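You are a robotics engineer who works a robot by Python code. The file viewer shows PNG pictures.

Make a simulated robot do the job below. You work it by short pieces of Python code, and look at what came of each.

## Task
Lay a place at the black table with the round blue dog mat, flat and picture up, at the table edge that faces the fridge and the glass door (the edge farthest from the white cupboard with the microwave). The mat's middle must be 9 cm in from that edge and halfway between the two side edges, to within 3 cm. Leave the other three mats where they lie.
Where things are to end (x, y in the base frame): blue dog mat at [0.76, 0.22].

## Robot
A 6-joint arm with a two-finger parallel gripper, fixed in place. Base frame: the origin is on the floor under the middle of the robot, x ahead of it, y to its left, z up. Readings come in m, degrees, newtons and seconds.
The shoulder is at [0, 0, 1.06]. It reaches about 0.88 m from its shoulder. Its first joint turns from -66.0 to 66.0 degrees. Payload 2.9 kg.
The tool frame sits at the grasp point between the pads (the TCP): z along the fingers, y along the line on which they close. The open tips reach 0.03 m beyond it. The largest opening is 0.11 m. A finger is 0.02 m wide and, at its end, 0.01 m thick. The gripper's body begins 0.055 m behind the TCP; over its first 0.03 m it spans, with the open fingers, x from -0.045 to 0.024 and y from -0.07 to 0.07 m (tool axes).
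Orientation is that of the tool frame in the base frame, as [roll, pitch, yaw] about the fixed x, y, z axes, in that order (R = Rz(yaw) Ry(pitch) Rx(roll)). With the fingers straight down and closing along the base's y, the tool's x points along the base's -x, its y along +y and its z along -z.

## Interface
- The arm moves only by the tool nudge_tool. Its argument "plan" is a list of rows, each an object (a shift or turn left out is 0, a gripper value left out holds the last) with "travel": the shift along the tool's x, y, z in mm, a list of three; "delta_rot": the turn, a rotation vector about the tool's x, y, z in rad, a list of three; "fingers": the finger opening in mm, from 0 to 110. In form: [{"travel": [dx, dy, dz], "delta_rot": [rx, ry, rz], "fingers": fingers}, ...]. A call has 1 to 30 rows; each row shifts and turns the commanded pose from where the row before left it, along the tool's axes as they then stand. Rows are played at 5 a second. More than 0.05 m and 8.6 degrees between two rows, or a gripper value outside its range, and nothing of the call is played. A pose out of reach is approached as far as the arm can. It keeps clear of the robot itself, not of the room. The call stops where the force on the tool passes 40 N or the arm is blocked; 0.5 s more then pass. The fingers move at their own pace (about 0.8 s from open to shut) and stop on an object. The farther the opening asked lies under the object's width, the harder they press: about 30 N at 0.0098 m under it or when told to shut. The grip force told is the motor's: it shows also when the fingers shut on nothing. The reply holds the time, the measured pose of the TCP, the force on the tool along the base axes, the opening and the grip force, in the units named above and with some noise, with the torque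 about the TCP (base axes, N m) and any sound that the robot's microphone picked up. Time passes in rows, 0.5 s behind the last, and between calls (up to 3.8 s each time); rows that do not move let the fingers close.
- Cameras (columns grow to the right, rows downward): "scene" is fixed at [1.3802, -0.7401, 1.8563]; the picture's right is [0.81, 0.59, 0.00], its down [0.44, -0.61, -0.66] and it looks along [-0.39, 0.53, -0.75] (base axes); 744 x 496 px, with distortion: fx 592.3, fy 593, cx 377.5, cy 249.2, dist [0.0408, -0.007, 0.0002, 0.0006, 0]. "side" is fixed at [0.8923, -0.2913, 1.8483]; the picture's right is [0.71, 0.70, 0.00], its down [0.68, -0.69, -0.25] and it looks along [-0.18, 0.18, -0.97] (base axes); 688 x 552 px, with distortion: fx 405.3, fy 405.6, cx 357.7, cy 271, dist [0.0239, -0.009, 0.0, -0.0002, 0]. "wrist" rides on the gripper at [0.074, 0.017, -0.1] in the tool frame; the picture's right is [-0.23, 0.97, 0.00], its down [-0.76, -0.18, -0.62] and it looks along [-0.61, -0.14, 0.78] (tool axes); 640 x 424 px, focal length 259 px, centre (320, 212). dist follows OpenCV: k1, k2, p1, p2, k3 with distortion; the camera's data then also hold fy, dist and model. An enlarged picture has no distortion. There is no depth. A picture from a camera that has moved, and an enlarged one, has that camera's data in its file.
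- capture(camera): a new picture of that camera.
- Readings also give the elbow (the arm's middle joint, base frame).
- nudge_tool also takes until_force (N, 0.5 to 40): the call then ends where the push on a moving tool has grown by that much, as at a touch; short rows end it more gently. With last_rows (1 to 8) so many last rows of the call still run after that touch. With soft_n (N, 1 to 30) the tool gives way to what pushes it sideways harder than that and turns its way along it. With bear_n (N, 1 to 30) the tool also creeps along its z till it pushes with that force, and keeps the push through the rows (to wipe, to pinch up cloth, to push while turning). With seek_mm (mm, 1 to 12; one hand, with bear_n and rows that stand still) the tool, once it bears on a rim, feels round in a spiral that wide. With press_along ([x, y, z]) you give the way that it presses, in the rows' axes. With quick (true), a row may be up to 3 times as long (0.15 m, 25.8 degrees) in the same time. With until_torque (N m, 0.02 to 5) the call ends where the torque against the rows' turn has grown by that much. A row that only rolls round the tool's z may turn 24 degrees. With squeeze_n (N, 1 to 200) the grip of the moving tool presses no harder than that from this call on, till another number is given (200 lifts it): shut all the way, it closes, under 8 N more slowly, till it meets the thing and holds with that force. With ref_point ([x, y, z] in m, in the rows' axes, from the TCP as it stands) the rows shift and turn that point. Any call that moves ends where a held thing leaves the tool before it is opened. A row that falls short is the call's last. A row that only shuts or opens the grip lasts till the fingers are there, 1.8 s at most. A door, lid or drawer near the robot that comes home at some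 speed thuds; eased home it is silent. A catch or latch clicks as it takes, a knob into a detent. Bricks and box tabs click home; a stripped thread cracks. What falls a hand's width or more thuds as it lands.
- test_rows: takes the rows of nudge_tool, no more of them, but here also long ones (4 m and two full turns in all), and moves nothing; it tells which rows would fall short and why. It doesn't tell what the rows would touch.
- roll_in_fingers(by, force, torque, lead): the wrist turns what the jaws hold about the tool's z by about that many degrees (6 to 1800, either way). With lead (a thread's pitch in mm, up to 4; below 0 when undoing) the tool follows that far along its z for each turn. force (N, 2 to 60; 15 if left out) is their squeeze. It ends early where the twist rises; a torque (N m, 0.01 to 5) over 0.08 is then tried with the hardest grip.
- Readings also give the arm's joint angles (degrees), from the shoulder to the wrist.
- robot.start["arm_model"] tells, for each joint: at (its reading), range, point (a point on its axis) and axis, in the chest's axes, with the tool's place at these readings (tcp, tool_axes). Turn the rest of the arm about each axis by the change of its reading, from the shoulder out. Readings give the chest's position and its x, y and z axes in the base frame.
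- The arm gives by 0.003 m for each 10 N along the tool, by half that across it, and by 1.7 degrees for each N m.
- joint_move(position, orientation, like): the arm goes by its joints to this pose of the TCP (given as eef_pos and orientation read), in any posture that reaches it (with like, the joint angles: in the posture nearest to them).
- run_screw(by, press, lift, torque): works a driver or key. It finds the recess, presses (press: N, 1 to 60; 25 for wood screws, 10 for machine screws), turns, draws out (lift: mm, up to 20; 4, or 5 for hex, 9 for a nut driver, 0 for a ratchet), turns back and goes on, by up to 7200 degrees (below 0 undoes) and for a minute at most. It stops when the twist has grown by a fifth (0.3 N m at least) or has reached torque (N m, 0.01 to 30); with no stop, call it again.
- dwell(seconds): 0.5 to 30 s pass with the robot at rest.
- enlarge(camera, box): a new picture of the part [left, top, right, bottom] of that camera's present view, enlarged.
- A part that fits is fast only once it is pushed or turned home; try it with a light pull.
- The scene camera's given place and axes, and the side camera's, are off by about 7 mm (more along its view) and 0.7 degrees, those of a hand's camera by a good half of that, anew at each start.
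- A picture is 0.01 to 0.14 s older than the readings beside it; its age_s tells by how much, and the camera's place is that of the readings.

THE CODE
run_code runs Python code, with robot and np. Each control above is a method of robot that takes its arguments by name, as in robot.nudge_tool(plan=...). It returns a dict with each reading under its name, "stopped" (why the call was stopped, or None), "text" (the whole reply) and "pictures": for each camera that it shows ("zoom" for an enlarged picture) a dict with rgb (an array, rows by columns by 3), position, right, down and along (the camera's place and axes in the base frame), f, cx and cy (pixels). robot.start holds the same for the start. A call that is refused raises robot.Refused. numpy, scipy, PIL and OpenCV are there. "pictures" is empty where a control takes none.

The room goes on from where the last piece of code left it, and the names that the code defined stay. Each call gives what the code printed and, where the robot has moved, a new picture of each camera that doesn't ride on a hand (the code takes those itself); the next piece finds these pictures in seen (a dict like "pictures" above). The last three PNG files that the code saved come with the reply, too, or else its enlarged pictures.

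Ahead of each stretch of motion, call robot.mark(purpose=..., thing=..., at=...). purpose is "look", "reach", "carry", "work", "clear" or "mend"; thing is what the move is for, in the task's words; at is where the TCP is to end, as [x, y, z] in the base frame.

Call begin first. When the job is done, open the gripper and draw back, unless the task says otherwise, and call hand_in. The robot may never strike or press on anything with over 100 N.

Request:
begin()

```text
The code runs in /workdir/runs/start0.
time_s: 0.0
eef_pos: [0.3153, 0.2198, 1.0265]
orientation: [179.9, 0.0, -180.0]
ft_force: [-0.2, -0.3, -0.3]
moment: [-0.01, 0.01, 0.02]
opening: 0.1101
finger_force: 0.0
joint angles: [-34.9, 15.4, 0.0, 114.4, 0.0, 50.2, 34.9]
elbow: [0.1027, 0.0733, 1.4052]
chest position: [0.0002, 0.0001, 1.0603]
chest axes: [[1.0, 0.0, 0.0], [0.0, 1.0, 0.0], [0.0, 0.0, 1.0]]
at 0 s; pictures: scene, side
```

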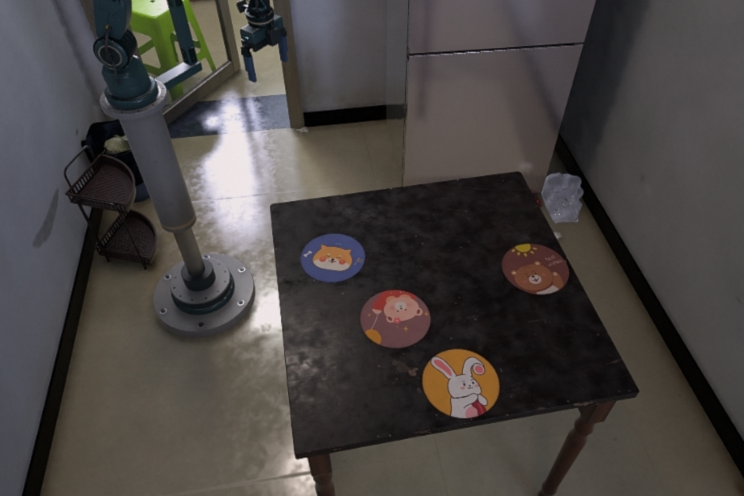

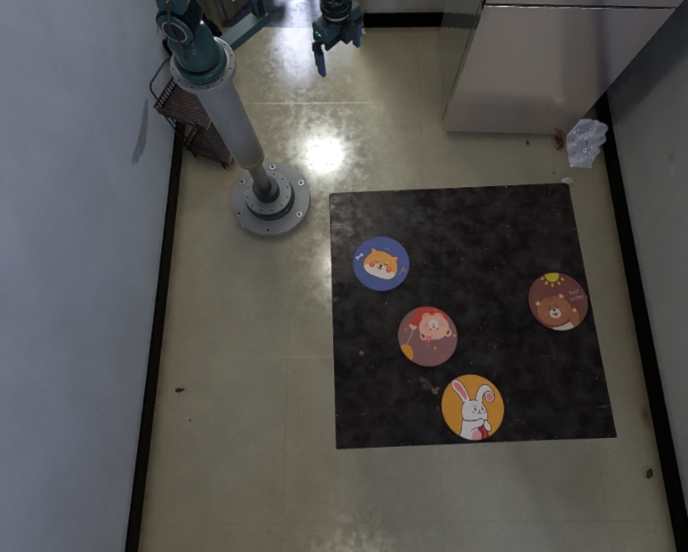

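```python
s=robot.start
for k,v in s.items():
    if k!='pictures': print(k, v)
for k,p in s['pictures'].items():
    print(k,{a:(b if a!='rgb' else b.shape) for a,b in p.items()})
from PIL import Image
z1=robot.enlarge(camera='scene',box=[260,190,420,310])
z2=robot.enlarge(camera='side',box=[320,180,450,310])
w=robot.capture(camera='wrist')
print(z1['text'],z1['pictures'].keys())
for n,r in (('z1',z1),('z2',z2),('w',w)):
    for k,p in r['pictures'].items():
        print(k,{a:(b if a!='rgb' else b.shape) for a,b in p.items()})
        Image.fromarray(p['rgb']).save(n+'.png')
```

```text
stopped None
text time_s: 0.0
eef_pos: [0.3153, 0.2198, 1.0265]
orientation: [179.9, 0.0, -180.0]
ft_force: [-0.2, -0.3, -0.3]
moment: [-0.01, 0.01, 0.02]
opening: 0.1101
finger_force: 0.0
joint angles: [-34.9, 15.4, 0.0, 114.4, 0.0, 50.2, 34.9]
elbow: [0.1027, 0.0733, 1.4052]
chest position: [0.0002, 0.0001, 1.0603]
chest axes: [[1.0, 0.0, 0.0], [0.0, 1.0, 0.0], [0.0, 0.0, 1.0]]
time_s 0.0
eef_pos [0.3153, 0.2198, 1.0265]
orientation [179.9, 0.0, -180.0]
ft_force [-0.2, -0.3, -0.3]
moment [-0.01, 0.01, 0.02]
opening 0.1101
finger_force 0.0
joint angles [-34.9, 15.4, 0.0, 114.4, 0.0, 50.2, 34.9]
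elbow [0.1027, 0.0733, 1.4052]
chest position [0.0002, 0.0001, 1.0603]
chest axes [[1.0, 0.0, 0.0], [0.0, 1.0, 0.0], [0.0, 0.0, 1.0]]
arm_model {'at': [-34.9, 15.41, 0.0, 114.38, 0.0, 50.22, 34.88], 'range': [[-64.0, 64.0], [-84.0, 118.0], [0.0, 0.0], [2.0, 147.0], [-84.0, 84.0], [-115.0, 115.0], [-172.0, 172.0]], 'point': [[0.0, 0.0, -0.119], [0.0, 0.0, 0.0], [0.024, 0.0167, 0.1062], [0.103, 0.0718, 0.3463], [0.2772, 0.1934, 0.2072], [0.3154, 0.22, 0.1685], [0.3154, 0.22, 0.1025]], 'axis': [[0.0, 0.0, -1.0], [-0.5721, 0.8202, 0.0], [0.0, 0.0, 0.0], [-0.5721, 0.8202, 0.0], [-0.5249, -0.3661, -0.7685], [-0.572, 0.8202, 0.0], [0.0, 0.0, -1.0]], 'slides': [False, False, False, False, False, False, False], 'tcp': [0.3154, 0.22, -0.0325], 'tool_axes': [[-1.0, -0.0001, 0.0], [-0.0001, 1.0, 0.0], [0.0, 0.0, -1.0]]}
scene {'position': array([ 1.3802, -0.7401,  1.8563]), 'right': array([0.8091, 0.5877, 0.    ]), 'down': array([ 0.4415, -0.6078, -0.6601]), 'along': array([-0.3879,  0.5341, -0.7512]), 'f': 592.3, 'cx': 377.5, 'cy': 249.2, 'fy': 593.0, 'dist': array([ 0.0408, -0.007 ,  0.0002,  0.0006,  0.    ]), 'model': 'radial', 'age_s': 0.064, 'rgb': (496, 744, 3)}
wrist {'position': array([0.2418, 0.2371, 1.1285]), 'right': array([ 0.2274,  0.9738, -0.0015]), 'down': array([ 0.7624, -0.1771,  0.6224]), 'along': array([ 0.6058, -0.1426, -0.7828]), 'f': 259.2, 'cx': 320.0, 'cy': 212.0, 'age_s': 0.042, 'rgb': (424, 640, 3)}
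side {'position': array([ 0.8923, -0.2913,  1.8483]), 'right': array([0.7146, 0.6995, 0.    ]), 'down': array([ 0.6766, -0.6911, -0.2542]), 'along': array([-0.1778,  0.1816, -0.9672]), 'f': 405.3, 'cx': 357.7, 'cy': 271.0, 'fy': 405.6, 'dist': array([ 0.0239, -0.009 ,  0.    , -0.0002,  0.    ]), 'model': 'radial', 'age_s': 0.034, 'rgb': (552, 688, 3)}
4.18 times; it has an f, cx and cy of its own dict_keys(['zoom'])
zoom {'position': array([ 1.3802, -0.7401,  1.8563]), 'right': array([0.8091, 0.5877, 0.    ]), 'down': array([ 0.4415, -0.6078, -0.6601]), 'along': array([-0.3879,  0.5341, -0.7512]), 'f': 2473.2, 'cx': 528.2, 'cy': 246.7, 'age_s': 0.064, 'rgb': (500, 744, 3)}
zoom {'position': array([ 0.8923, -0.2913,  1.8483]), 'right': array([0.7146, 0.6995, 0.    ]), 'down': array([ 0.6766, -0.6911, -0.2542]), 'along': array([-0.1778,  0.1816, -0.9672]), 'f': 1711.5, 'cx': 228.9, 'cy': 383.3, 'age_s': 0.034, 'rgb': (548, 688, 3)}
wrist {'position': array([0.2418, 0.2371, 1.1285]), 'right': array([ 0.2274,  0.9738, -0.0015]), 'down': array([ 0.7624, -0.1771,  0.6224]), 'along': array([ 0.6058, -0.1426, -0.7828]), 'f': 259.2, 'cx': 320.0, 'cy': 212.0, 'age_s': 0.042, 'rgb': (424, 640, 3)}
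at 0 s; pictures: z1.png, z2.png, w.png
```

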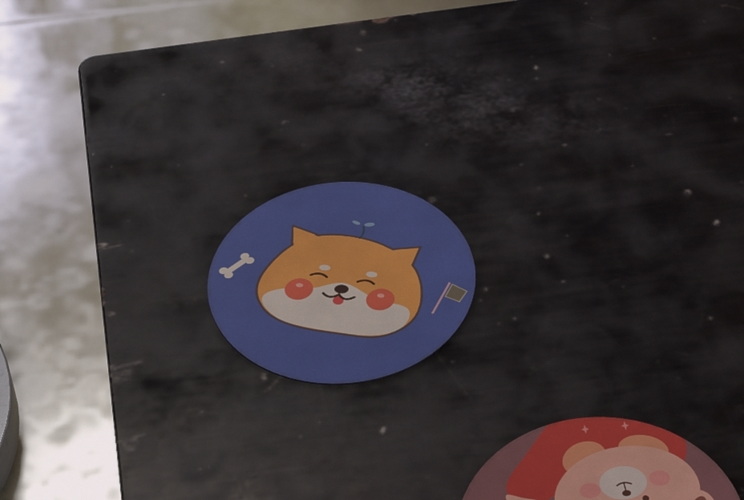

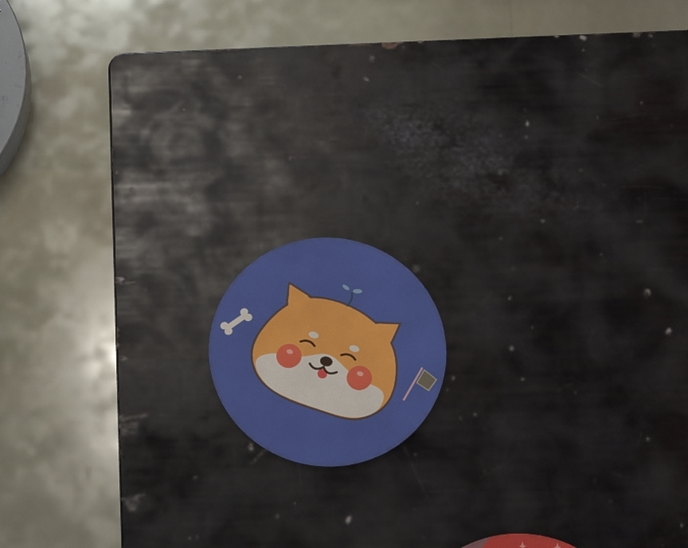

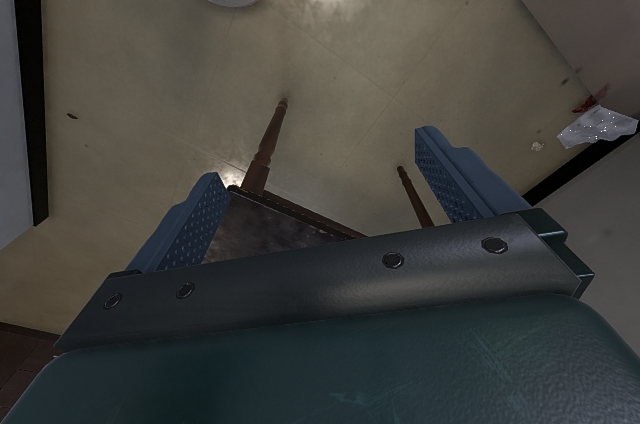

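```python
import cv2
from scipy.spatial.transform import Rotation as Rot
def ray(p,u,v):
    if 'dist' in p:
        K=np.array([[p['f'],0,p['cx']],[0,p['fy'],p['cy']],[0,0,1]])
        x,y=cv2.undistortPoints(np.array([[[u,v]]],float),K,np.array(p['dist']))[0,0]
    else:
        x=(u-p['cx'])/p['f'];y=(v-p['cy'])/p['f']
    d=x*np.array(p['right'])+y*np.array(p['down'])+np.array(p['along'])
    return np.array(p['position']),d/np.linalg.norm(d)
def onz(p,u,v,z):
    o,d=ray(p,u,v);return o+d*(z-o[2])/d[2]
def tri(*obs):
    A=np.zeros((3,3));b=np.zeros(3);rs=[ray(*o) for o in obs]
    for o,d in rs:
        M=np.eye(3)-np.outer(d,d);A+=M;b+=M@o
    X=np.linalg.solve(A,b)
    return X,[float(np.linalg.norm(np.cross(X-o,d))) for o,d in rs]
def proj(p,X):
    d=np.array(X)-p['position'];c=np.array([d@p['right'],d@p['down'],d@p['along']])
    if 'dist' in p:
        K=np.array([[p['f'],0,p['cx']],[0,p['fy'],p['cy']],[0,0,1]])
        return cv2.projectPoints(c[None],np.zeros(3),np.zeros(3),K,np.array(p['dist']))[0][0,0]
    return np.array([p['cx']+p['f']*c[0]/c[2],p['cy']+p['f']*c[1]/c[2]])
S=s['pictures']['scene'];D=s['pictures']['side']
for n,a,b in [('TL',(270,204),(329,193)),('TR',(520,171),(568,183)),('BR',(639,391),(617,436)),('BL',(295,456),(336,448)),('dog',(333,258),(381,263.5)),('pig',(395.5,318.5),(427.5,336)),('bear',(535.5,269),(558,301.5)),('rabbit',(461,383.5),(473,407))]:
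    print(n,tri((S,*a),(D,*b)))
Z1=z1['pictures']['zoom'];Z2=z2['pictures']['zoom']
for a,b in [((341.5,289),(326.5,361.5)),((455,292.5),(425.5,379.5)),((236.5,265.5),(236.5,321.5)),((294,226),(290,283))]:
    print(tri((Z1,*a),(Z2,*b)))
```

```text
TL (array([0.4457952 , 0.03895345, 0.70369021]), [0.00014342012691582242, 0.0001434201269156814])
TR (array([0.94616805, 0.56882986, 0.70815166]), [0.003598069744668852, 0.003598069744669105])
BR (array([1.46914976, 0.07333168, 0.71795184]), [0.0017458248851927943, 0.0017458248851928576])
BL (array([ 0.97451685, -0.45659991,  0.70910925]), [0.0005670669674682198, 0.0005670669674683047])
dog (array([ 0.71503956, -0.01480261,  0.71013292]), [0.0012010934829918176, 0.0012010934829917472])
pig (array([ 0.95162522, -0.07717057,  0.71609668]), [0.0010199818576457544, 0.0010199818576458381])
bear (array([1.14813484, 0.25078206, 0.71586157]), [0.0022941175986929034, 0.002294117598693065])
rabbit (array([ 1.16042842, -0.13239361,  0.71785988]), [0.0016184232176996024, 0.0016184232176996351])
(array([ 0.72015924, -0.02147741,  0.71479098]), [0.0012913652310497096, 0.001291365231049828])
(array([0.77747016, 0.01663095, 0.71495286]), [0.0012963024247540683, 0.0012963024247540375])
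(array([ 0.65573268, -0.04387009,  0.71362183]), [0.0012002483131078356, 0.001200248313107776])
(array([0.66259664, 0.00258877, 0.71230969]), [0.0011187552617202092, 0.0011187552617202504])
at 0 s; pictures: none, as the robot has not moved
```

```python
def zoom(cam,box,name=None):
    p=robot.enlarge(camera=cam,box=[int(b) for b in box])['pictures']['zoom']
    if name: Image.fromarray(p['rgb']).save(name+'.png')
    return p
def Rm(o): return Rot.from_euler('xyz',o,degrees=True).as_matrix()
def overlay(p,pts,name):
    im=p['rgb'].copy()
    for X in pts:
        u,v=proj(p,X);cv2.circle(im,(int(round(u)),int(round(v))),2,(255,0,0),-1)
    Image.fromarray(im).save(name+'.png')
def tips(r):
    R=Rm(r['orientation']);P=np.array(r['eef_pos']);h=r['opening']/2
    return [P+R@np.array([x,sg*(h+t),0.03]) for sg in(-1,1) for x in(-.01,.01) for t in(0,.01)]
g1=zoom('scene',[215,10,315,90]);g2=zoom('side',[295,0,385,85])
overlay(g1,tips(s),'g1');overlay(g2,tips(s),'g2')
print([proj(g1,X).round(1) for X in tips(s)]);print([proj(g2,X).round(1) for X in tips(s)])
e=zoom('scene',[295,230,375,290],'e')
```

```text
[array([296.3, 409.6]), array([279.3, 420.7]), array([261.1, 393.7]), array([244. , 404.7]), array([476.7, 292.6]), array([492.4, 282.3]), array([441.9, 277.8]), array([457.6, 267.7])]
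[array([231.9, 488.3]), array([213. , 504.3]), array([195.1, 457.2]), array([176.2, 473.1]), array([435.7, 315.7]), array([453.8, 300.4]), array([398.9, 285.8]), array([417. , 270.6])]
at 0 s; pictures: g1.png, g2.png, e.png
```

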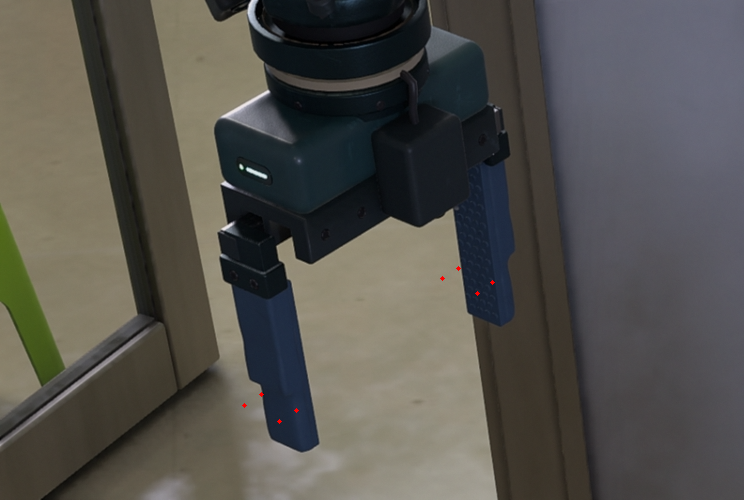

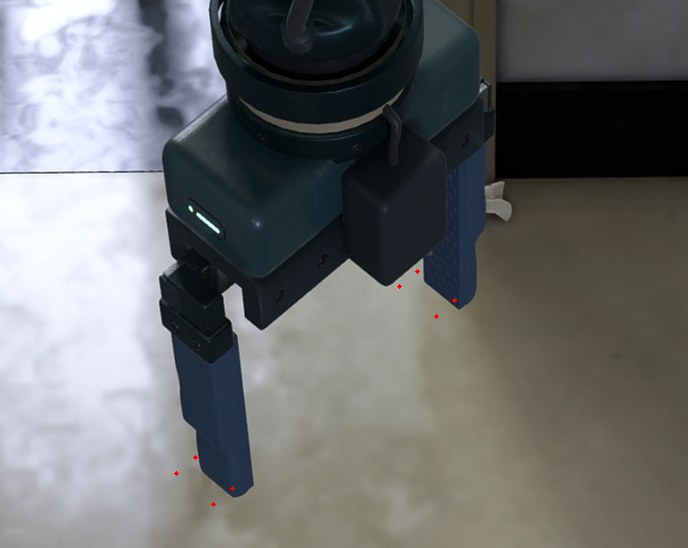

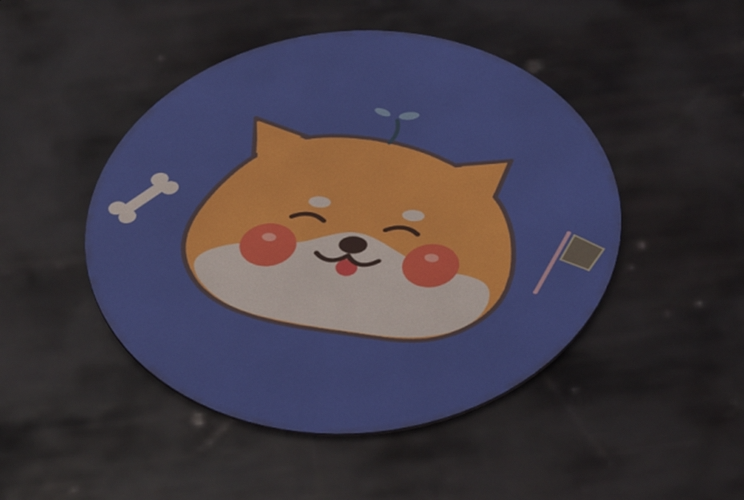

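```python
cs={'TL':((270,204),(329,193)),'TR':((520,171),(568,183)),'BR':((639,391),(617,436)),'BL':((295,456),(336,448))}
ZC={}
rows=[[],[]]
for n,(a,b) in cs.items():
    for i,(cam,c,P) in enumerate((('scene',a,S),('side',b,D))):
        p=zoom(cam,[c[0]-45,c[1]-36,c[0]+45,c[1]+36]);ZC[n,cam]=p
        u,v=proj(p,onz(P,*c,0.71)).round().astype(int)
        u0,v0=u-100,v-100
        t=cv2.resize(p['rgb'][v0:v0+200,u0:u0+200],None,fx=2,fy=2,interpolation=cv2.INTER_CUBIC)
        t=(255*(t/255.)**0.6).astype(np.uint8)
        rows[i].append(t);print(n,cam,u0,v0);p['o']=(u0,v0)
for i in range(2):
    r=rows[i]
    Image.fromarray(np.vstack([np.hstack(r[:2]),np.hstack([r[3],r[2]])])).save(f'c{i}.png')
zw=zoom('wrist',[200,150,380,270],'zw')
```

```text
TL scene 272 150
TL side 244 174
TR scene 273 150
TR side 245 174
BR scene 273 150
BR side 244 174
BL scene 272 151
BL side 244 175
at 0 s; pictures: c0.png, c1.png, zw.png
```

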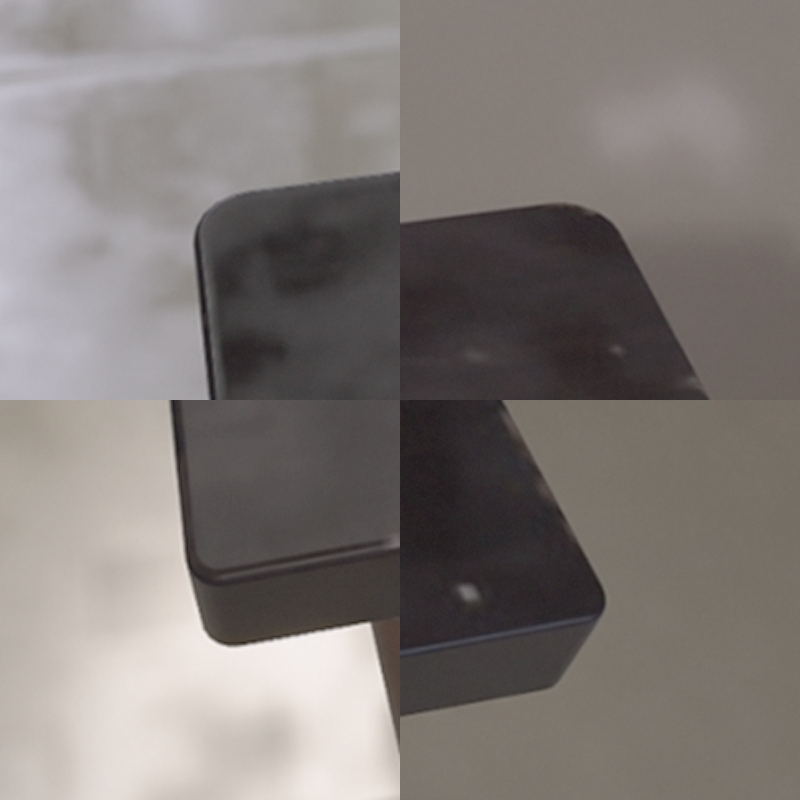

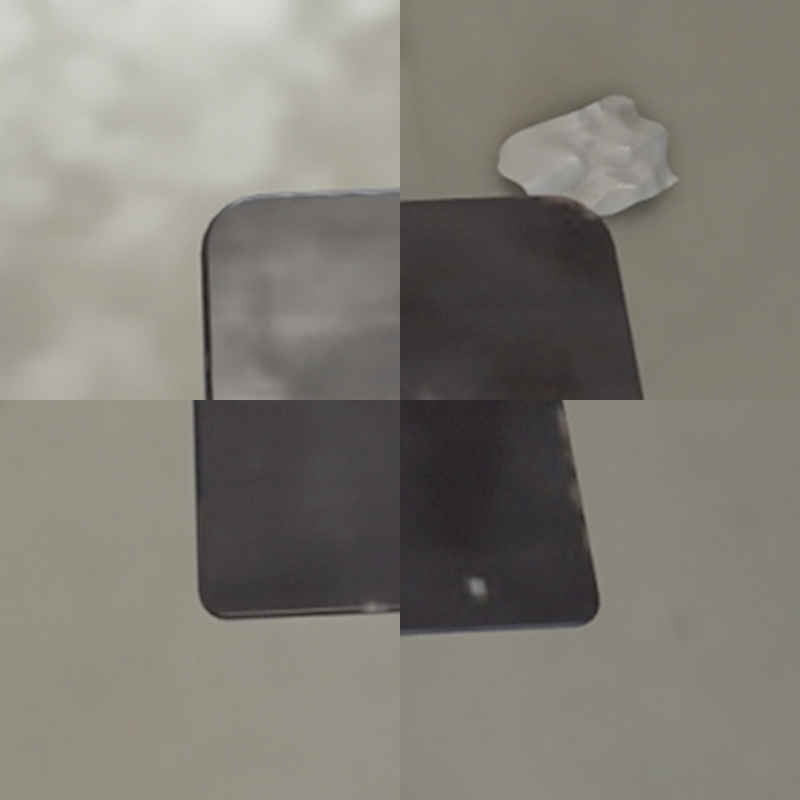

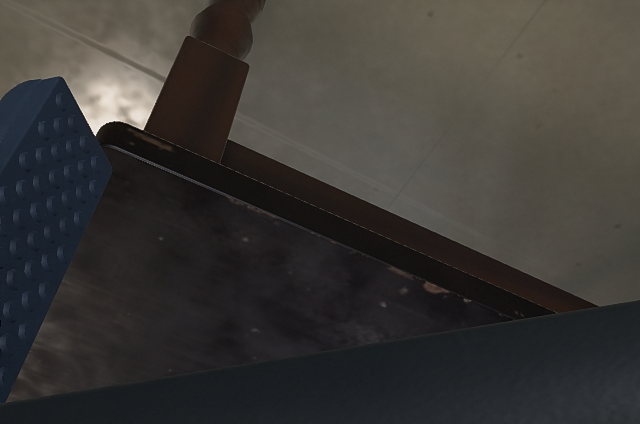

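```python
from scipy.optimize import least_squares
cpx={('TL','scene'):(194,199),('TR','scene'):(602-400,198),('BL','scene'):(190,589-400),('BR','scene'):(613-400,612-400),
('TL','side'):(201,196),('TR','side'):(606-400,193),('BL','side'):(199,620-400),('BR','side'):(604-400,626-400)}
def cob(n,cam):
    p=ZC[n,cam];u,v=cpx[n,cam];return (cam,p,p['o'][0]+u/2,p['o'][1]+v/2)
P0=np.array(s['eef_pos'])
def ft(dx,dy): return P0+np.array([dx,dy,-0.03])
known=[(ft(.01,-.055),('scene',g1,319,443)),(ft(.01,-.065),('scene',g1,303,453)),(ft(-.01,-.065),('scene',g1,268,438)),(ft(.01,.055),('scene',g1,500,327)),(ft(.01,.065),('scene',g1,515,317)),(ft(-.01,.055),('scene',g1,466,312)),
(ft(.01,-.055),('side',g2,254,485)),(ft(.01,-.065),('side',g2,236,500)),(ft(-.01,-.065),('side',g2,200,470)),(ft(.01,.055),('side',g2,459,311)),(ft(.01,.065),('side',g2,476,297)),(ft(-.01,.055),('side',g2,423,281))]
plane=[[cob(n,'scene'),cob(n,'side')] for n in ('TL','TR','BR','BL')]
matp=[[('scene',Z1,*a),('side',Z2,*b)] for a,b in [((341.5,289),(326.5,361.5)),((455,292.5),(425.5,379.5)),((236.5,265.5),(236.5,321.5)),((294,226),(290,283))]]
plane.append([('scene',Z1,379,21),('side',Z2,390,45)])
plane.append([('scene',Z1,535.5,67.5),('side',Z2,527,123.5)])
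def corr(p,x):
    q=dict(p);R=Rot.from_rotvec(x[3:6]).as_matrix();q['position']=p['position']+x[:3]
    for k in('right','down','along'):q[k]=R@p[k]
    return q
def solve(hprior=None):
    def res(x):
        C={'scene':x[:6],'side':x[6:12]};h=x[12];r=[]
        for c in C.values(): r+=list(c[:3]/0.006)+list(c[3:]/np.radians(0.5))
        for X,(c,p,u,v) in known:
            o,d=ray(corr(p,C[c]),u,v);r+=list(np.cross(X-o,d)/0.0015)
        cn=[]
        for obs,dz in [(o,0) for o in plane]+[(o,0.003) for o in matp]:
            Xs=[onz(corr(p,C[c]),u,v,h+dz) for c,p,u,v in obs];r+=list((Xs[0]-Xs[1])[:2]/0.001);cn.append((Xs[0]+Xs[1])/2)
        r+=list((cn[0]+cn[2]-cn[1]-cn[3])[:2]/0.0015);r.append((np.linalg.norm(cn[0]-cn[2])-np.linalg.norm(cn[1]-cn[3]))/0.0015)
        if hprior: r.append((h-hprior)/0.001)
        res.cn=cn
        return np.array(r)
    o=least_squares(res,np.r_[np.zeros(12),0.71]);res(o.x)
    print('cost',o.cost,'sd h',np.sqrt(np.linalg.inv(o.jac.T@o.jac)[12,12]))
    return o.x,res.cn
X,cn=solve();print(X.round(4));print(np.round(cn,4))
C={'scene':X[:6],'side':X[6:12]};H=X[12]
def goal(cn):
    e=cn[1]-cn[0];e/=np.linalg.norm(e);n=np.array([e[1],-e[0],0]);return (cn[0]+cn[1])/2+0.09*n,e,n
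print(goal(cn),[np.linalg.norm(cn[i]-cn[(i+1)%4]) for i in range(4)])
def matfit(p,cam,z):
    q=corr(p,C[cam]);im=cv2.GaussianBlur(p['rgb'],(3,3),0).astype(int)
    m=((im[...,2]-im[...,0]>25)&(im[...,2]>65)).astype(np.uint8)
    c=max(cv2.findContours(m,cv2.RETR_EXTERNAL,cv2.CHAIN_APPROX_NONE)[0],key=cv2.contourArea)[:,0]
    P=np.array([onz(q,u,v,z)[:2] for u,v in c])
    o=least_squares(lambda a:np.linalg.norm(P-a[:2],axis=1)-a[2],np.r_[P.mean(0),0.08],loss='cauchy',f_scale=0.001)
    return o.x,np.median(abs(o.fun))
print(matfit(Z1,'scene',H+.003),matfit(Z2,'side',H+.003))
print('wrist check',onz(zw,434,289,H),onz(zw,102,143,H))
```

```text
cost 3.6665746694829116 sd h 0.0030191758794247403
[-6.000e-04 -1.600e-03 -2.200e-03  6.300e-03  7.700e-03  3.800e-03
 -3.100e-03  2.000e-04  2.600e-03 -5.800e-03 -0.000e+00  4.300e-03
  7.426e-01]
[[ 0.4561  0.0206  0.7426]
 [ 0.9401  0.5407  0.7426]
 [ 1.4564  0.0603  0.7426]
 [ 0.9726 -0.4602  0.7426]
 [ 0.5924  0.1637  0.7426]
 [ 0.7012  0.188   0.7426]
 [ 0.7212 -0.0344  0.7456]
 [ 0.777   0.003   0.7456]
 [ 0.6587 -0.0569  0.7456]
 [ 0.6657 -0.0121  0.7456]]
(array([0.7640174 , 0.21933616, 0.74256033]), array([0.68128652, 0.73201686, 0.        ]), array([ 0.73201686, -0.68128652,  0.        ])) [np.float64(0.7104186688473526), np.float64(0.7051428196967321), np.float64(0.710679291175581), np.float64(0.7056412914409229)]
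(array([ 0.71577101, -0.02803594,  0.07887711]), np.float64(0.00018108835300542636)) (array([ 0.71589382, -0.02829674,  0.07913825]), np.float64(0.00015364180374553144))
wrist check [0.59135676 0.15962291 0.74256033] [0.45558599 0.01847371 0.74256033]
at 0 s; pictures: none, as the robot has not moved
```

```python
M0=np.array([0.7158,-0.0282]);G=np.array([0.763,0.2195]);ZM=H+0.003
yaw=np.radians(8);tilt=np.radians(30)
Rt=Rot.from_euler('z',yaw).as_matrix()@Rot.from_euler('y',-tilt).as_matrix()@np.diag([-1.,1,-1])
tipoff=np.array([0.01,0,0.03])
con=np.r_[M0-0.035*np.array([np.cos(yaw),np.sin(yaw)]),ZM]
Ptouch=con-Rt@tipoff;Pover=Ptouch+[0,0,0.018];Pend=Ptouch+np.r_[G-M0,0]
def rows_of(P0,R0,poses,fing=None):
    out=[];P,R=np.array(P0),R0
    for i,(p,r) in enumerate(poses):
        row={'travel':(1000*R.T@(p-P)).tolist(),'delta_rot':Rot.from_matrix(R.T@r).as_rotvec().tolist()}
        if fing is not None: row['fingers']=float(fing[i] if hasattr(fing,'__len__') else fing)
        out.append(row);P,R=p,r
    return out
def path(P0,R0,P1,R1,n,via=None):
    P0=np.array(P0);rv=Rot.from_matrix(R0.T@R1).as_rotvec();out=[]
    for i in range(1,n+1):
        t=i/n;t=t*t*(3-2*t)
        p=P0+(P1-P0)*t if via is None else (1-t)**2*P0+2*t*(1-t)*via+t*t*P1
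        out.append((p,R0@Rot.from_rotvec(rv*t).as_matrix()))
    return out
R0=np.diag([-1.,1,-1]);P0=np.array([0.3154,0.22,1.027])
via=(P0+Pover)/2+np.array([0.06,-0.04,0.04])
app=rows_of(P0,R0,path(P0,R0,Pover,Rt,18,via),50)
print(Rt.round(3),Ptouch,Pend,max(np.linalg.norm(r['travel']) for r in app))
print(robot.test_rows(plan=app+rows_of(Pover,Rt,[(Ptouch,Rt)]+path(Ptouch,Rt,Pend,Rt,6)+[(Pend+[0.01,0.005,0],Rt),(Pend+[-0.05,-0.01,0.12],Rt)]))['text'])
```

```text
[[-0.858 -0.139  0.495]
 [-0.121  0.99   0.07 ]
 [-0.5    0.    -0.866]] [ 0.67486257 -0.03395338  0.77654109] [0.72206257 0.21374662 0.77654109] 42.174580960439464
every row is in reach
at 0 s; pictures: scene, side
```

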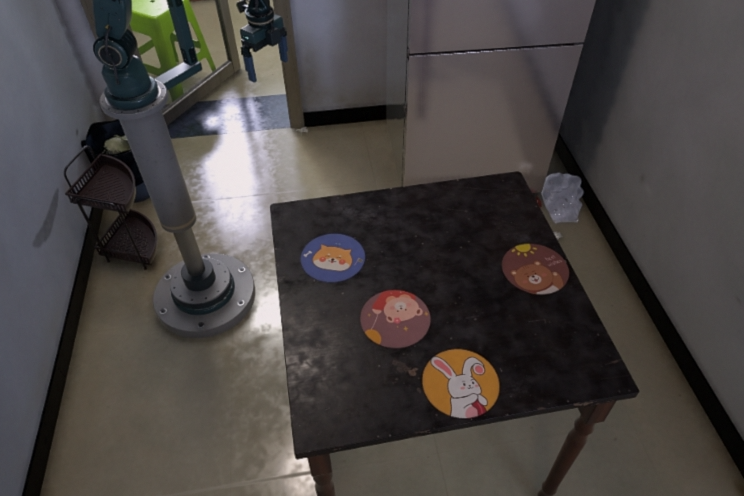

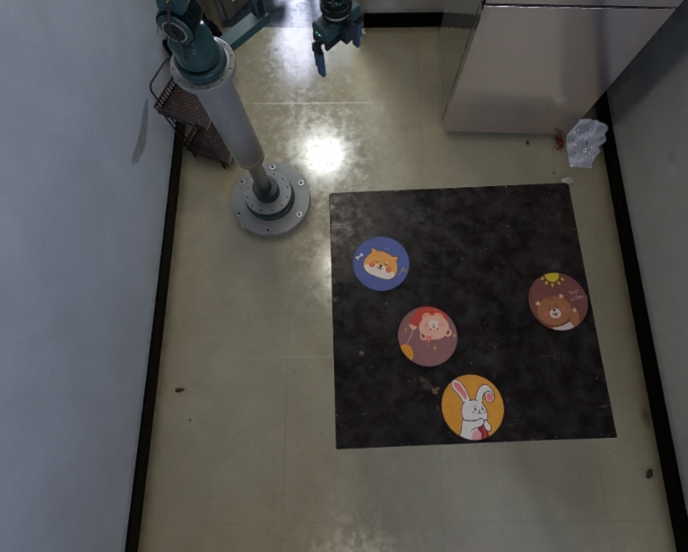

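```python
robot.mark(purpose='reach',thing='blue dog mat',at=Ptouch.round(4).tolist())
r=robot.nudge_tool(plan=app);print(r['text'])
w=robot.capture(camera='wrist')['pictures']['wrist']
ring=lambda M:[np.r_[M+0.079*np.array([np.cos(a),np.sin(a)]),ZM] for a in np.linspace(0,2*np.pi,36)]
overlay(w,ring(M0),'w')
a=zoom('scene',[230,160,420,300]);overlay(corr(a,C['scene']),tips(r),'a')
b=zoom('side',[280,180,440,310]);overlay(corr(b,C['side']),tips(r),'b')
```

```text
time_s: 4.0
eef_pos: [0.6744, -0.0327, 0.7949]
orientation: [180.0, 29.7, -172.1]
ft_force: [0.0, -0.2, -0.5]
moment: [-0.04, 0.0, 0.01]
opening: 0.0505
finger_force: 0.1
joint angles: [5.3, 66.2, 0.0, 71.8, -6.7, 12.8, -10.0]
elbow: [0.3471, -0.0312, 1.1806]
joints allow a turn about the tool's z of: [180.0, -160.0]
chest position: [0.0002, 0.0001, 1.0603]
chest axes: [[1.0, 0.0, 0.0], [0.0, 1.0, 0.0], [0.0, 0.0, 1.0]]
at 4 s; pictures: scene, side, w.png, a.png, b.png
```

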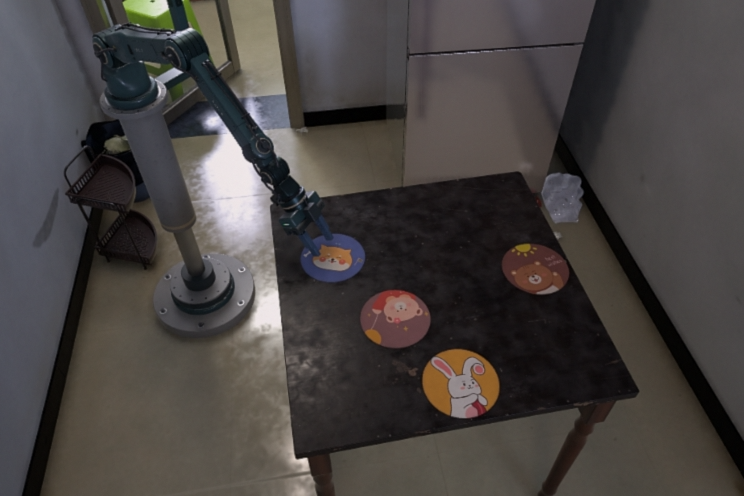

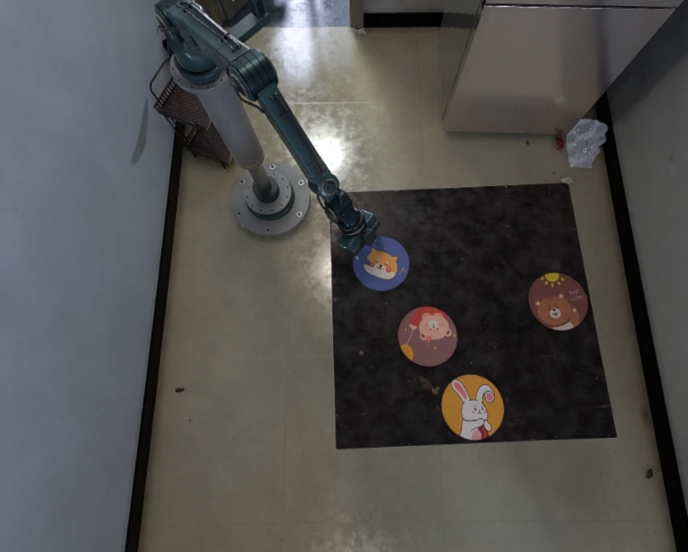

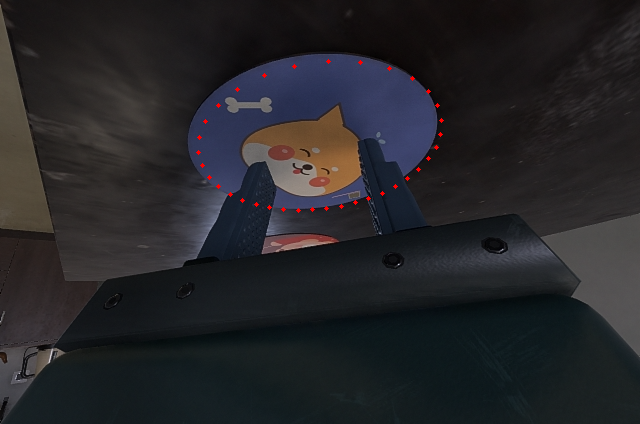

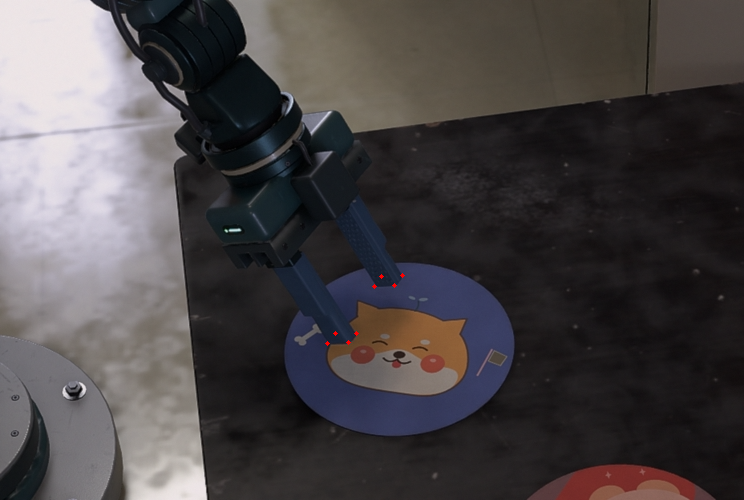

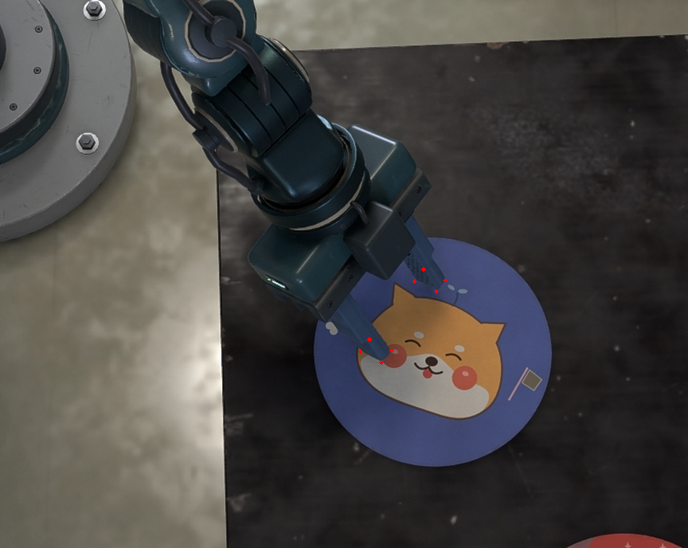

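```python
dn=Rt.T@np.array([0,0,-1.])
plan=[{'travel':(dn*d).tolist()} for d in [4.5,4,3,2]+[1.5]*10]
r=robot.nudge_tool(plan=plan,until_force=3);print(r['text'])
w=robot.capture(camera='wrist')['pictures']['wrist'];Image.fromarray(w['rgb']).save('w.png')
a=zoom('scene',[260,190,400,295],'a')
```

```text
time_s: 6.1
eef_pos: [0.6754, -0.0331, 0.7798]
orientation: [180.0, 29.7, -172.1]
ft_force: [-1.0, -0.4, 0.1]
moment: [-0.03, 0.02, 0.03]
opening: 0.0505
finger_force: 0.0
joint angles: [5.3, 68.0, 0.0, 71.0, -6.6, 11.8, -10.2]
elbow: [0.3478, -0.0321, 1.1685]
joints allow a turn about the tool's z of: [180.0, -160.0]
chest position: [0.0002, 0.0001, 1.0603]
chest axes: [[1.0, 0.0, 0.0], [0.0, 1.0, 0.0], [0.0, 0.0, 1.0]]
stopped in row 8: the force on the tool changed by as much as was asked; the commanded pose now lies on the row's line, as far along as the tool got
at 6 s; pictures: scene, side, w.png, a.png
```

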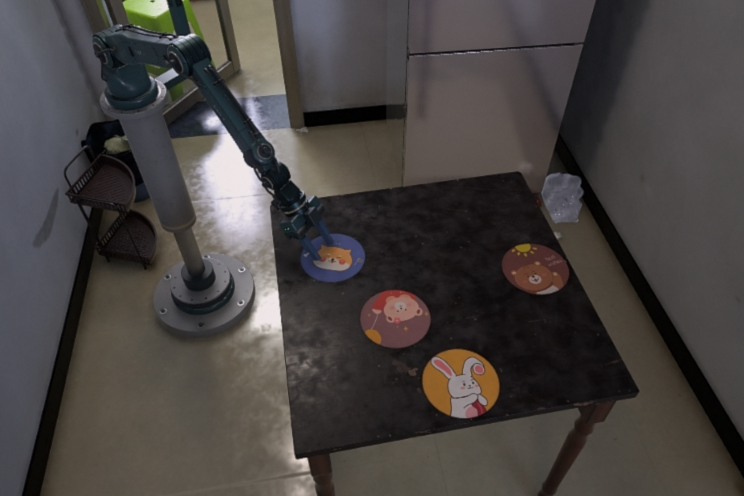

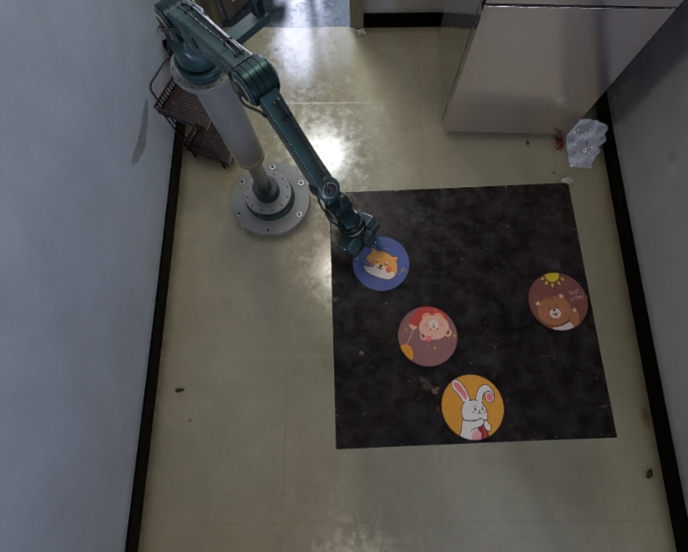

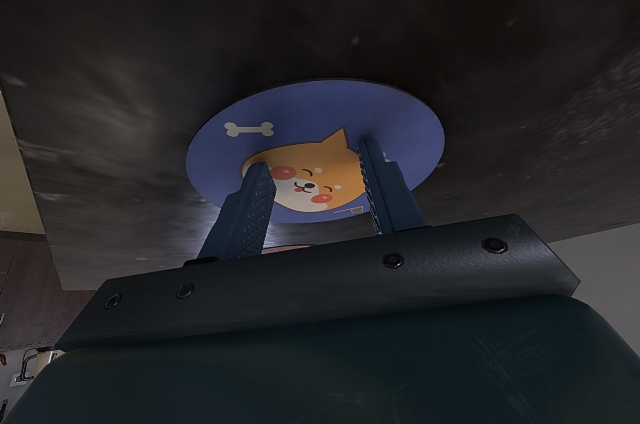

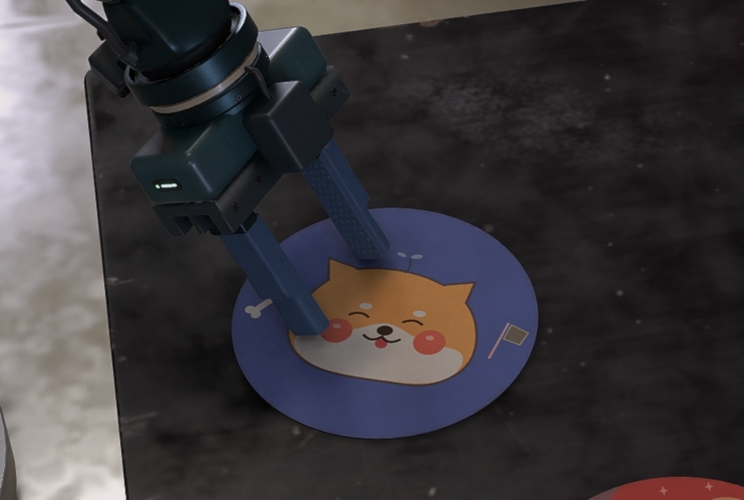

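```python
Pc=np.array(r['eef_pos']);dv=np.r_[G-M0,0];u=dv/np.linalg.norm(dv)
w0=w
robot.mark(purpose='carry',thing='blue dog mat',at=(Pc+dv).round(4).tolist())
plan=[{'travel':(Rt.T@u*d).tolist()} for d in [0,3,6,8,8,5]]
r=robot.nudge_tool(plan=plan,bear_n=5,press_along=dn.tolist());print(r['text'])
w=robot.capture(camera='wrist')['pictures']['wrist'];Image.fromarray(w['rgb']).save('w.png')
a=zoom('scene',[260,190,400,295]);overlay(corr(a,C['scene']),ring(M0+(np.array(r['eef_pos'])-Pc)[:2]),'a')
```

```text
time_s: 7.7
eef_pos: [0.6818, -0.0064, 0.7787]
orientation: [-179.8, 30.0, -172.2]
ft_force: [-0.6, -2.5, 4.4]
moment: [0.06, -0.05, 0.0]
opening: 0.0501
finger_force: 0.0
joint angles: [2.3, 68.6, 0.0, 69.6, -5.0, 12.1, -7.8]
elbow: [0.3497, -0.0148, 1.1626]
joints allow a turn about the tool's z of: [180.0, -160.0]
chest position: [0.0001, -0.0, 1.0603]
chest axes: [[1.0, 0.0, 0.0001], [0.0, 1.0, 0.0001], [-0.0001, -0.0001, 1.0]]
at 8 s; pictures: scene, side, w.png, a.png
```

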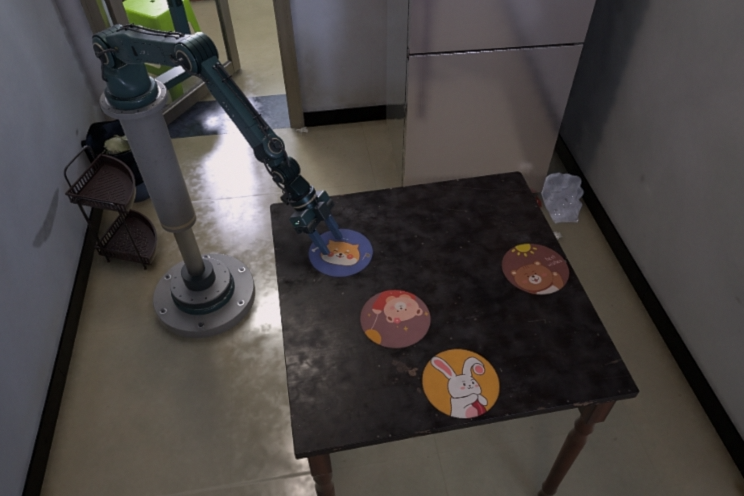

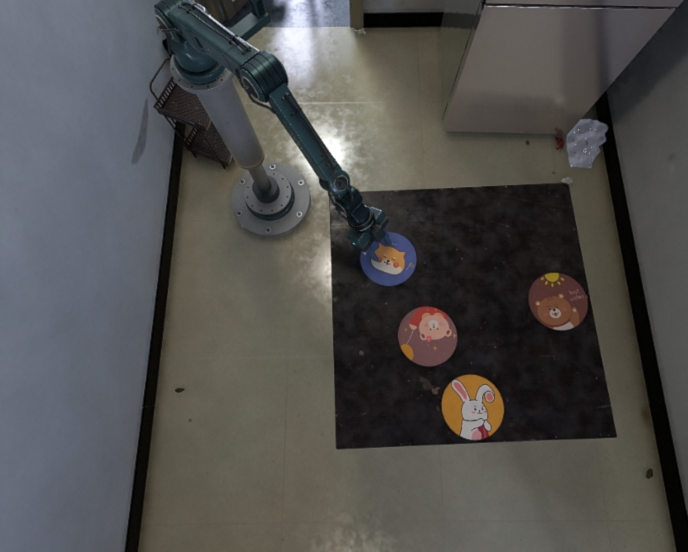

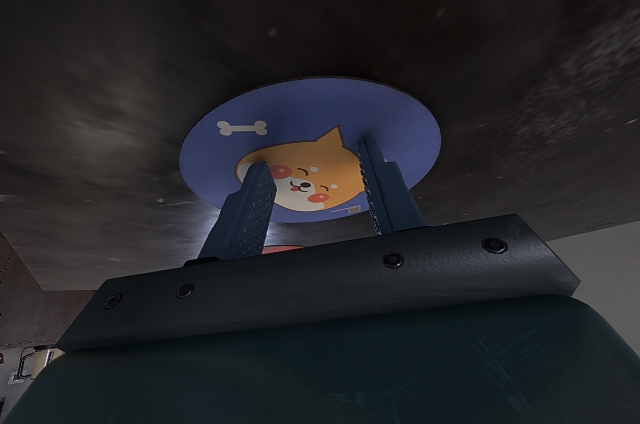

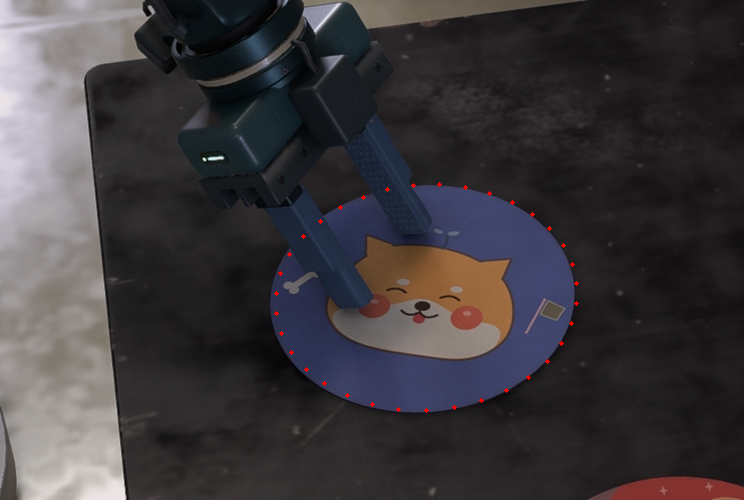

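```python
def matfit2(p,cam,guess,z=ZM):
    q=corr(p,C[cam]);im=cv2.GaussianBlur(p['rgb'],(3,3),0).astype(int)
    m=((im[...,2]-im[...,1]>22)&(im[...,2]>60)).astype(np.uint8)
    c=np.vstack([k[:,0] for k in cv2.findContours(m,cv2.RETR_EXTERNAL,cv2.CHAIN_APPROX_NONE)[0] if len(k)>100])
    P=np.array([onz(q,u,v,z)[:2] for u,v in c]);P=P[abs(np.linalg.norm(P-guess,axis=1)-0.079)<0.025]
    o=least_squares(lambda a:np.linalg.norm(P-a[:2],axis=1)-a[2],np.r_[guess,0.079],loss='cauchy',f_scale=0.0007)
    return o.x,np.median(abs(o.fun))
m,e_=matfit2(a,'scene',M0+(np.array(r['eef_pos'])-Pc)[:2]);print(m,e_)
dv=np.r_[G-m[:2],0]
wt=np.array([.3,.6,.85]+[1]*14+[.85,.6,.3]);wt/=wt.sum()
robot.mark(purpose='carry',thing='blue dog mat',at=(np.array(r['eef_pos'])+dv).round(4).tolist())
r=robot.nudge_tool(plan=[{'travel':(1000*Rt.T@dv*k).tolist()} for k in wt],bear_n=5,press_along=dn.tolist());print(r['text'])
w=robot.capture(camera='wrist')['pictures']['wrist'];Image.fromarray(w['rgb']).save('w.png')
a=zoom('scene',[330,140,470,245]);overlay(corr(a,C['scene']),ring(G),'a')
b=zoom('side',[390,150,520,260]);overlay(corr(b,C['side']),ring(G),'b')
print(matfit2(a,'scene',G),matfit2(b,'side',G))
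```

```text
[ 0.72127339 -0.00331746  0.07889235] 0.00025974598518284375
time_s: 12.2
eef_pos: [0.7231, 0.2191, 0.7789]
orientation: [180.0, 29.9, -172.2]
ft_force: [-0.6, -3.6, 5.0]
moment: [0.02, -0.06, -0.01]
opening: 0.0501
finger_force: 0.0
joint angles: [-18.8, 83.2, 0.0, 34.9, 6.5, 32.3, 6.1]
elbow: [0.3481, 0.1166, 1.076]
joints allow a turn about the tool's z of: [160.0, -170.0]
chest position: [0.0001, -0.0, 1.0603]
chest axes: [[1.0, 0.0, 0.0001], [0.0, 1.0, 0.0001], [-0.0001, -0.0001, 1.0]]
(array([0.76187594, 0.21671512, 0.07896107]), np.float64(0.00026803482744373885)) (array([0.76180345, 0.21639528, 0.07919263]), np.float64(0.00023878375053761058))
at 12 s; pictures: scene, side, w.png, a.png, b.png
```

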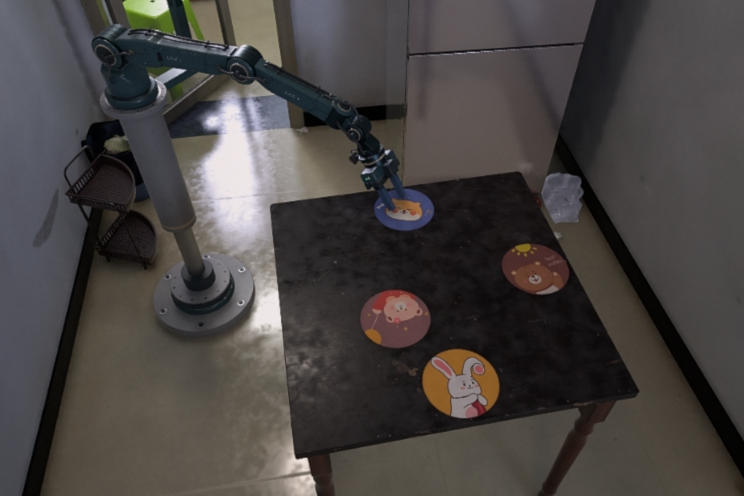

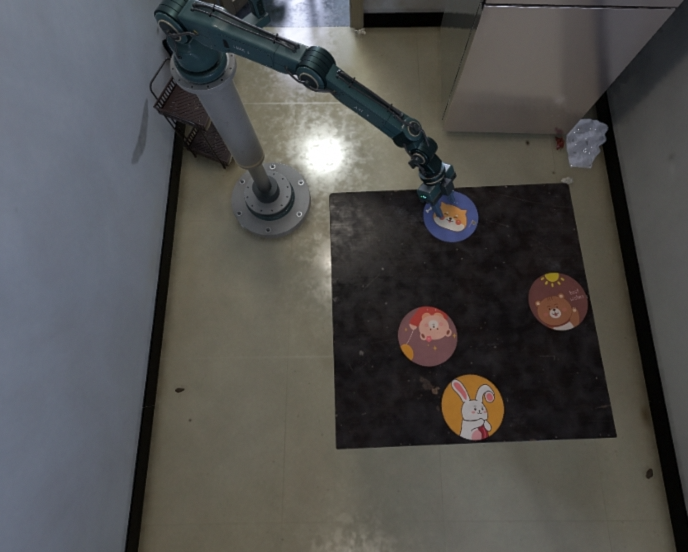

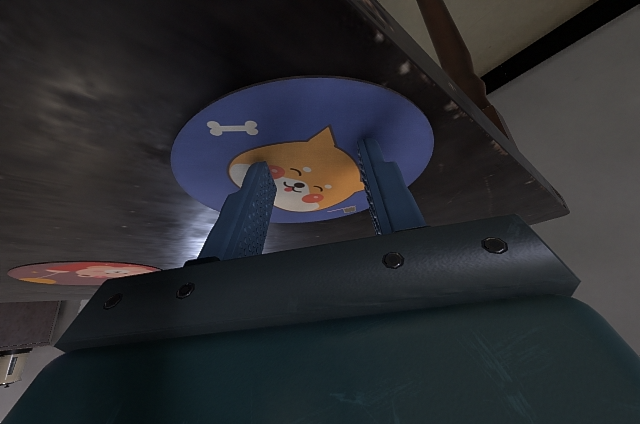

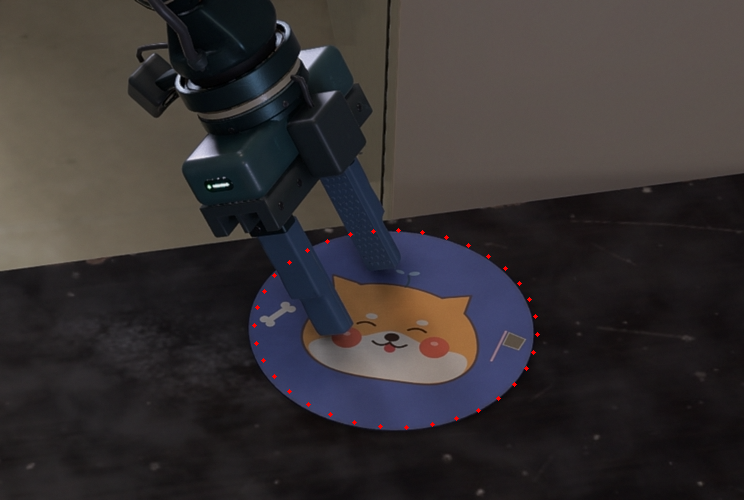

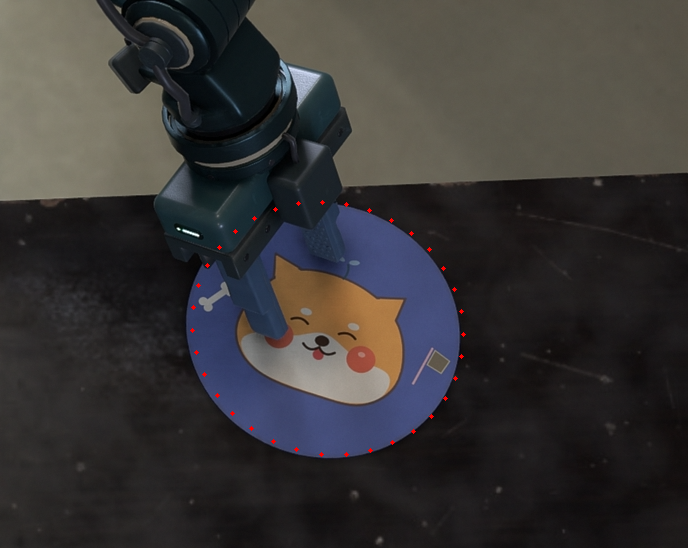

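```python
Pn=np.array(r['eef_pos']);P1=Pn+[0,0,0.005];P2=Pn+[-0.14,-0.01,0.16]
poses=[(P1,Rt)]+path(P1,Rt,P2,Rt,9,P1+np.array([0,0,0.09]))
plan=rows_of(Pn,Rt,poses)
for row in plan[2:]: row['fingers']=110
t=robot.test_rows(plan=plan)['text'];print(t)
if 'every row is in reach' in t:
    robot.mark(purpose='clear',thing='blue dog mat',at=P2.round(4).tolist())
    r=robot.nudge_tool(plan=plan);print(r['text'])
    a=zoom('scene',[330,140,470,245],'a');b=zoom('side',[390,150,520,260],'b')
    g,e,n=goal(cn);mid=(cn[0]+cn[1])/2
    for p,c in((a,'scene'),(b,'side')):
        m,_=matfit2(p,c,G);print(c,m,'in from edge',(m[:2]-mid[:2])@n[:2],'off middle',(m[:2]-mid[:2])@e[:2])
```

```text
every row is in reach
time_s: 14.5
eef_pos: [0.5827, 0.2091, 0.9349]
orientation: [179.8, 30.2, -172.2]
ft_force: [-0.1, -0.2, -0.7]
moment: [-0.04, 0.04, 0.0]
opening: 0.1097
finger_force: 0.0
joint angles: [-22.8, 43.9, 0.0, 90.0, 7.6, 16.6, 10.9]
elbow: [0.2531, 0.1059, 1.3047]
joints allow a turn about the tool's z of: [160.0, -180.0]
chest position: [0.0002, 0.0001, 1.0603]
chest axes: [[1.0, 0.0, 0.0], [0.0, 1.0, 0.0], [0.0, 0.0, 1.0]]
scene [0.76168409 0.21682561 0.07916312] in from edge 0.09000237990972128 off middle -0.0034274154338915556
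side [0.76165046 0.21654258 0.0793468 ] in from edge 0.09017058558072986 off middle -0.0036575074260661094
at 14 s; pictures: scene, side, a.png, b.png
```

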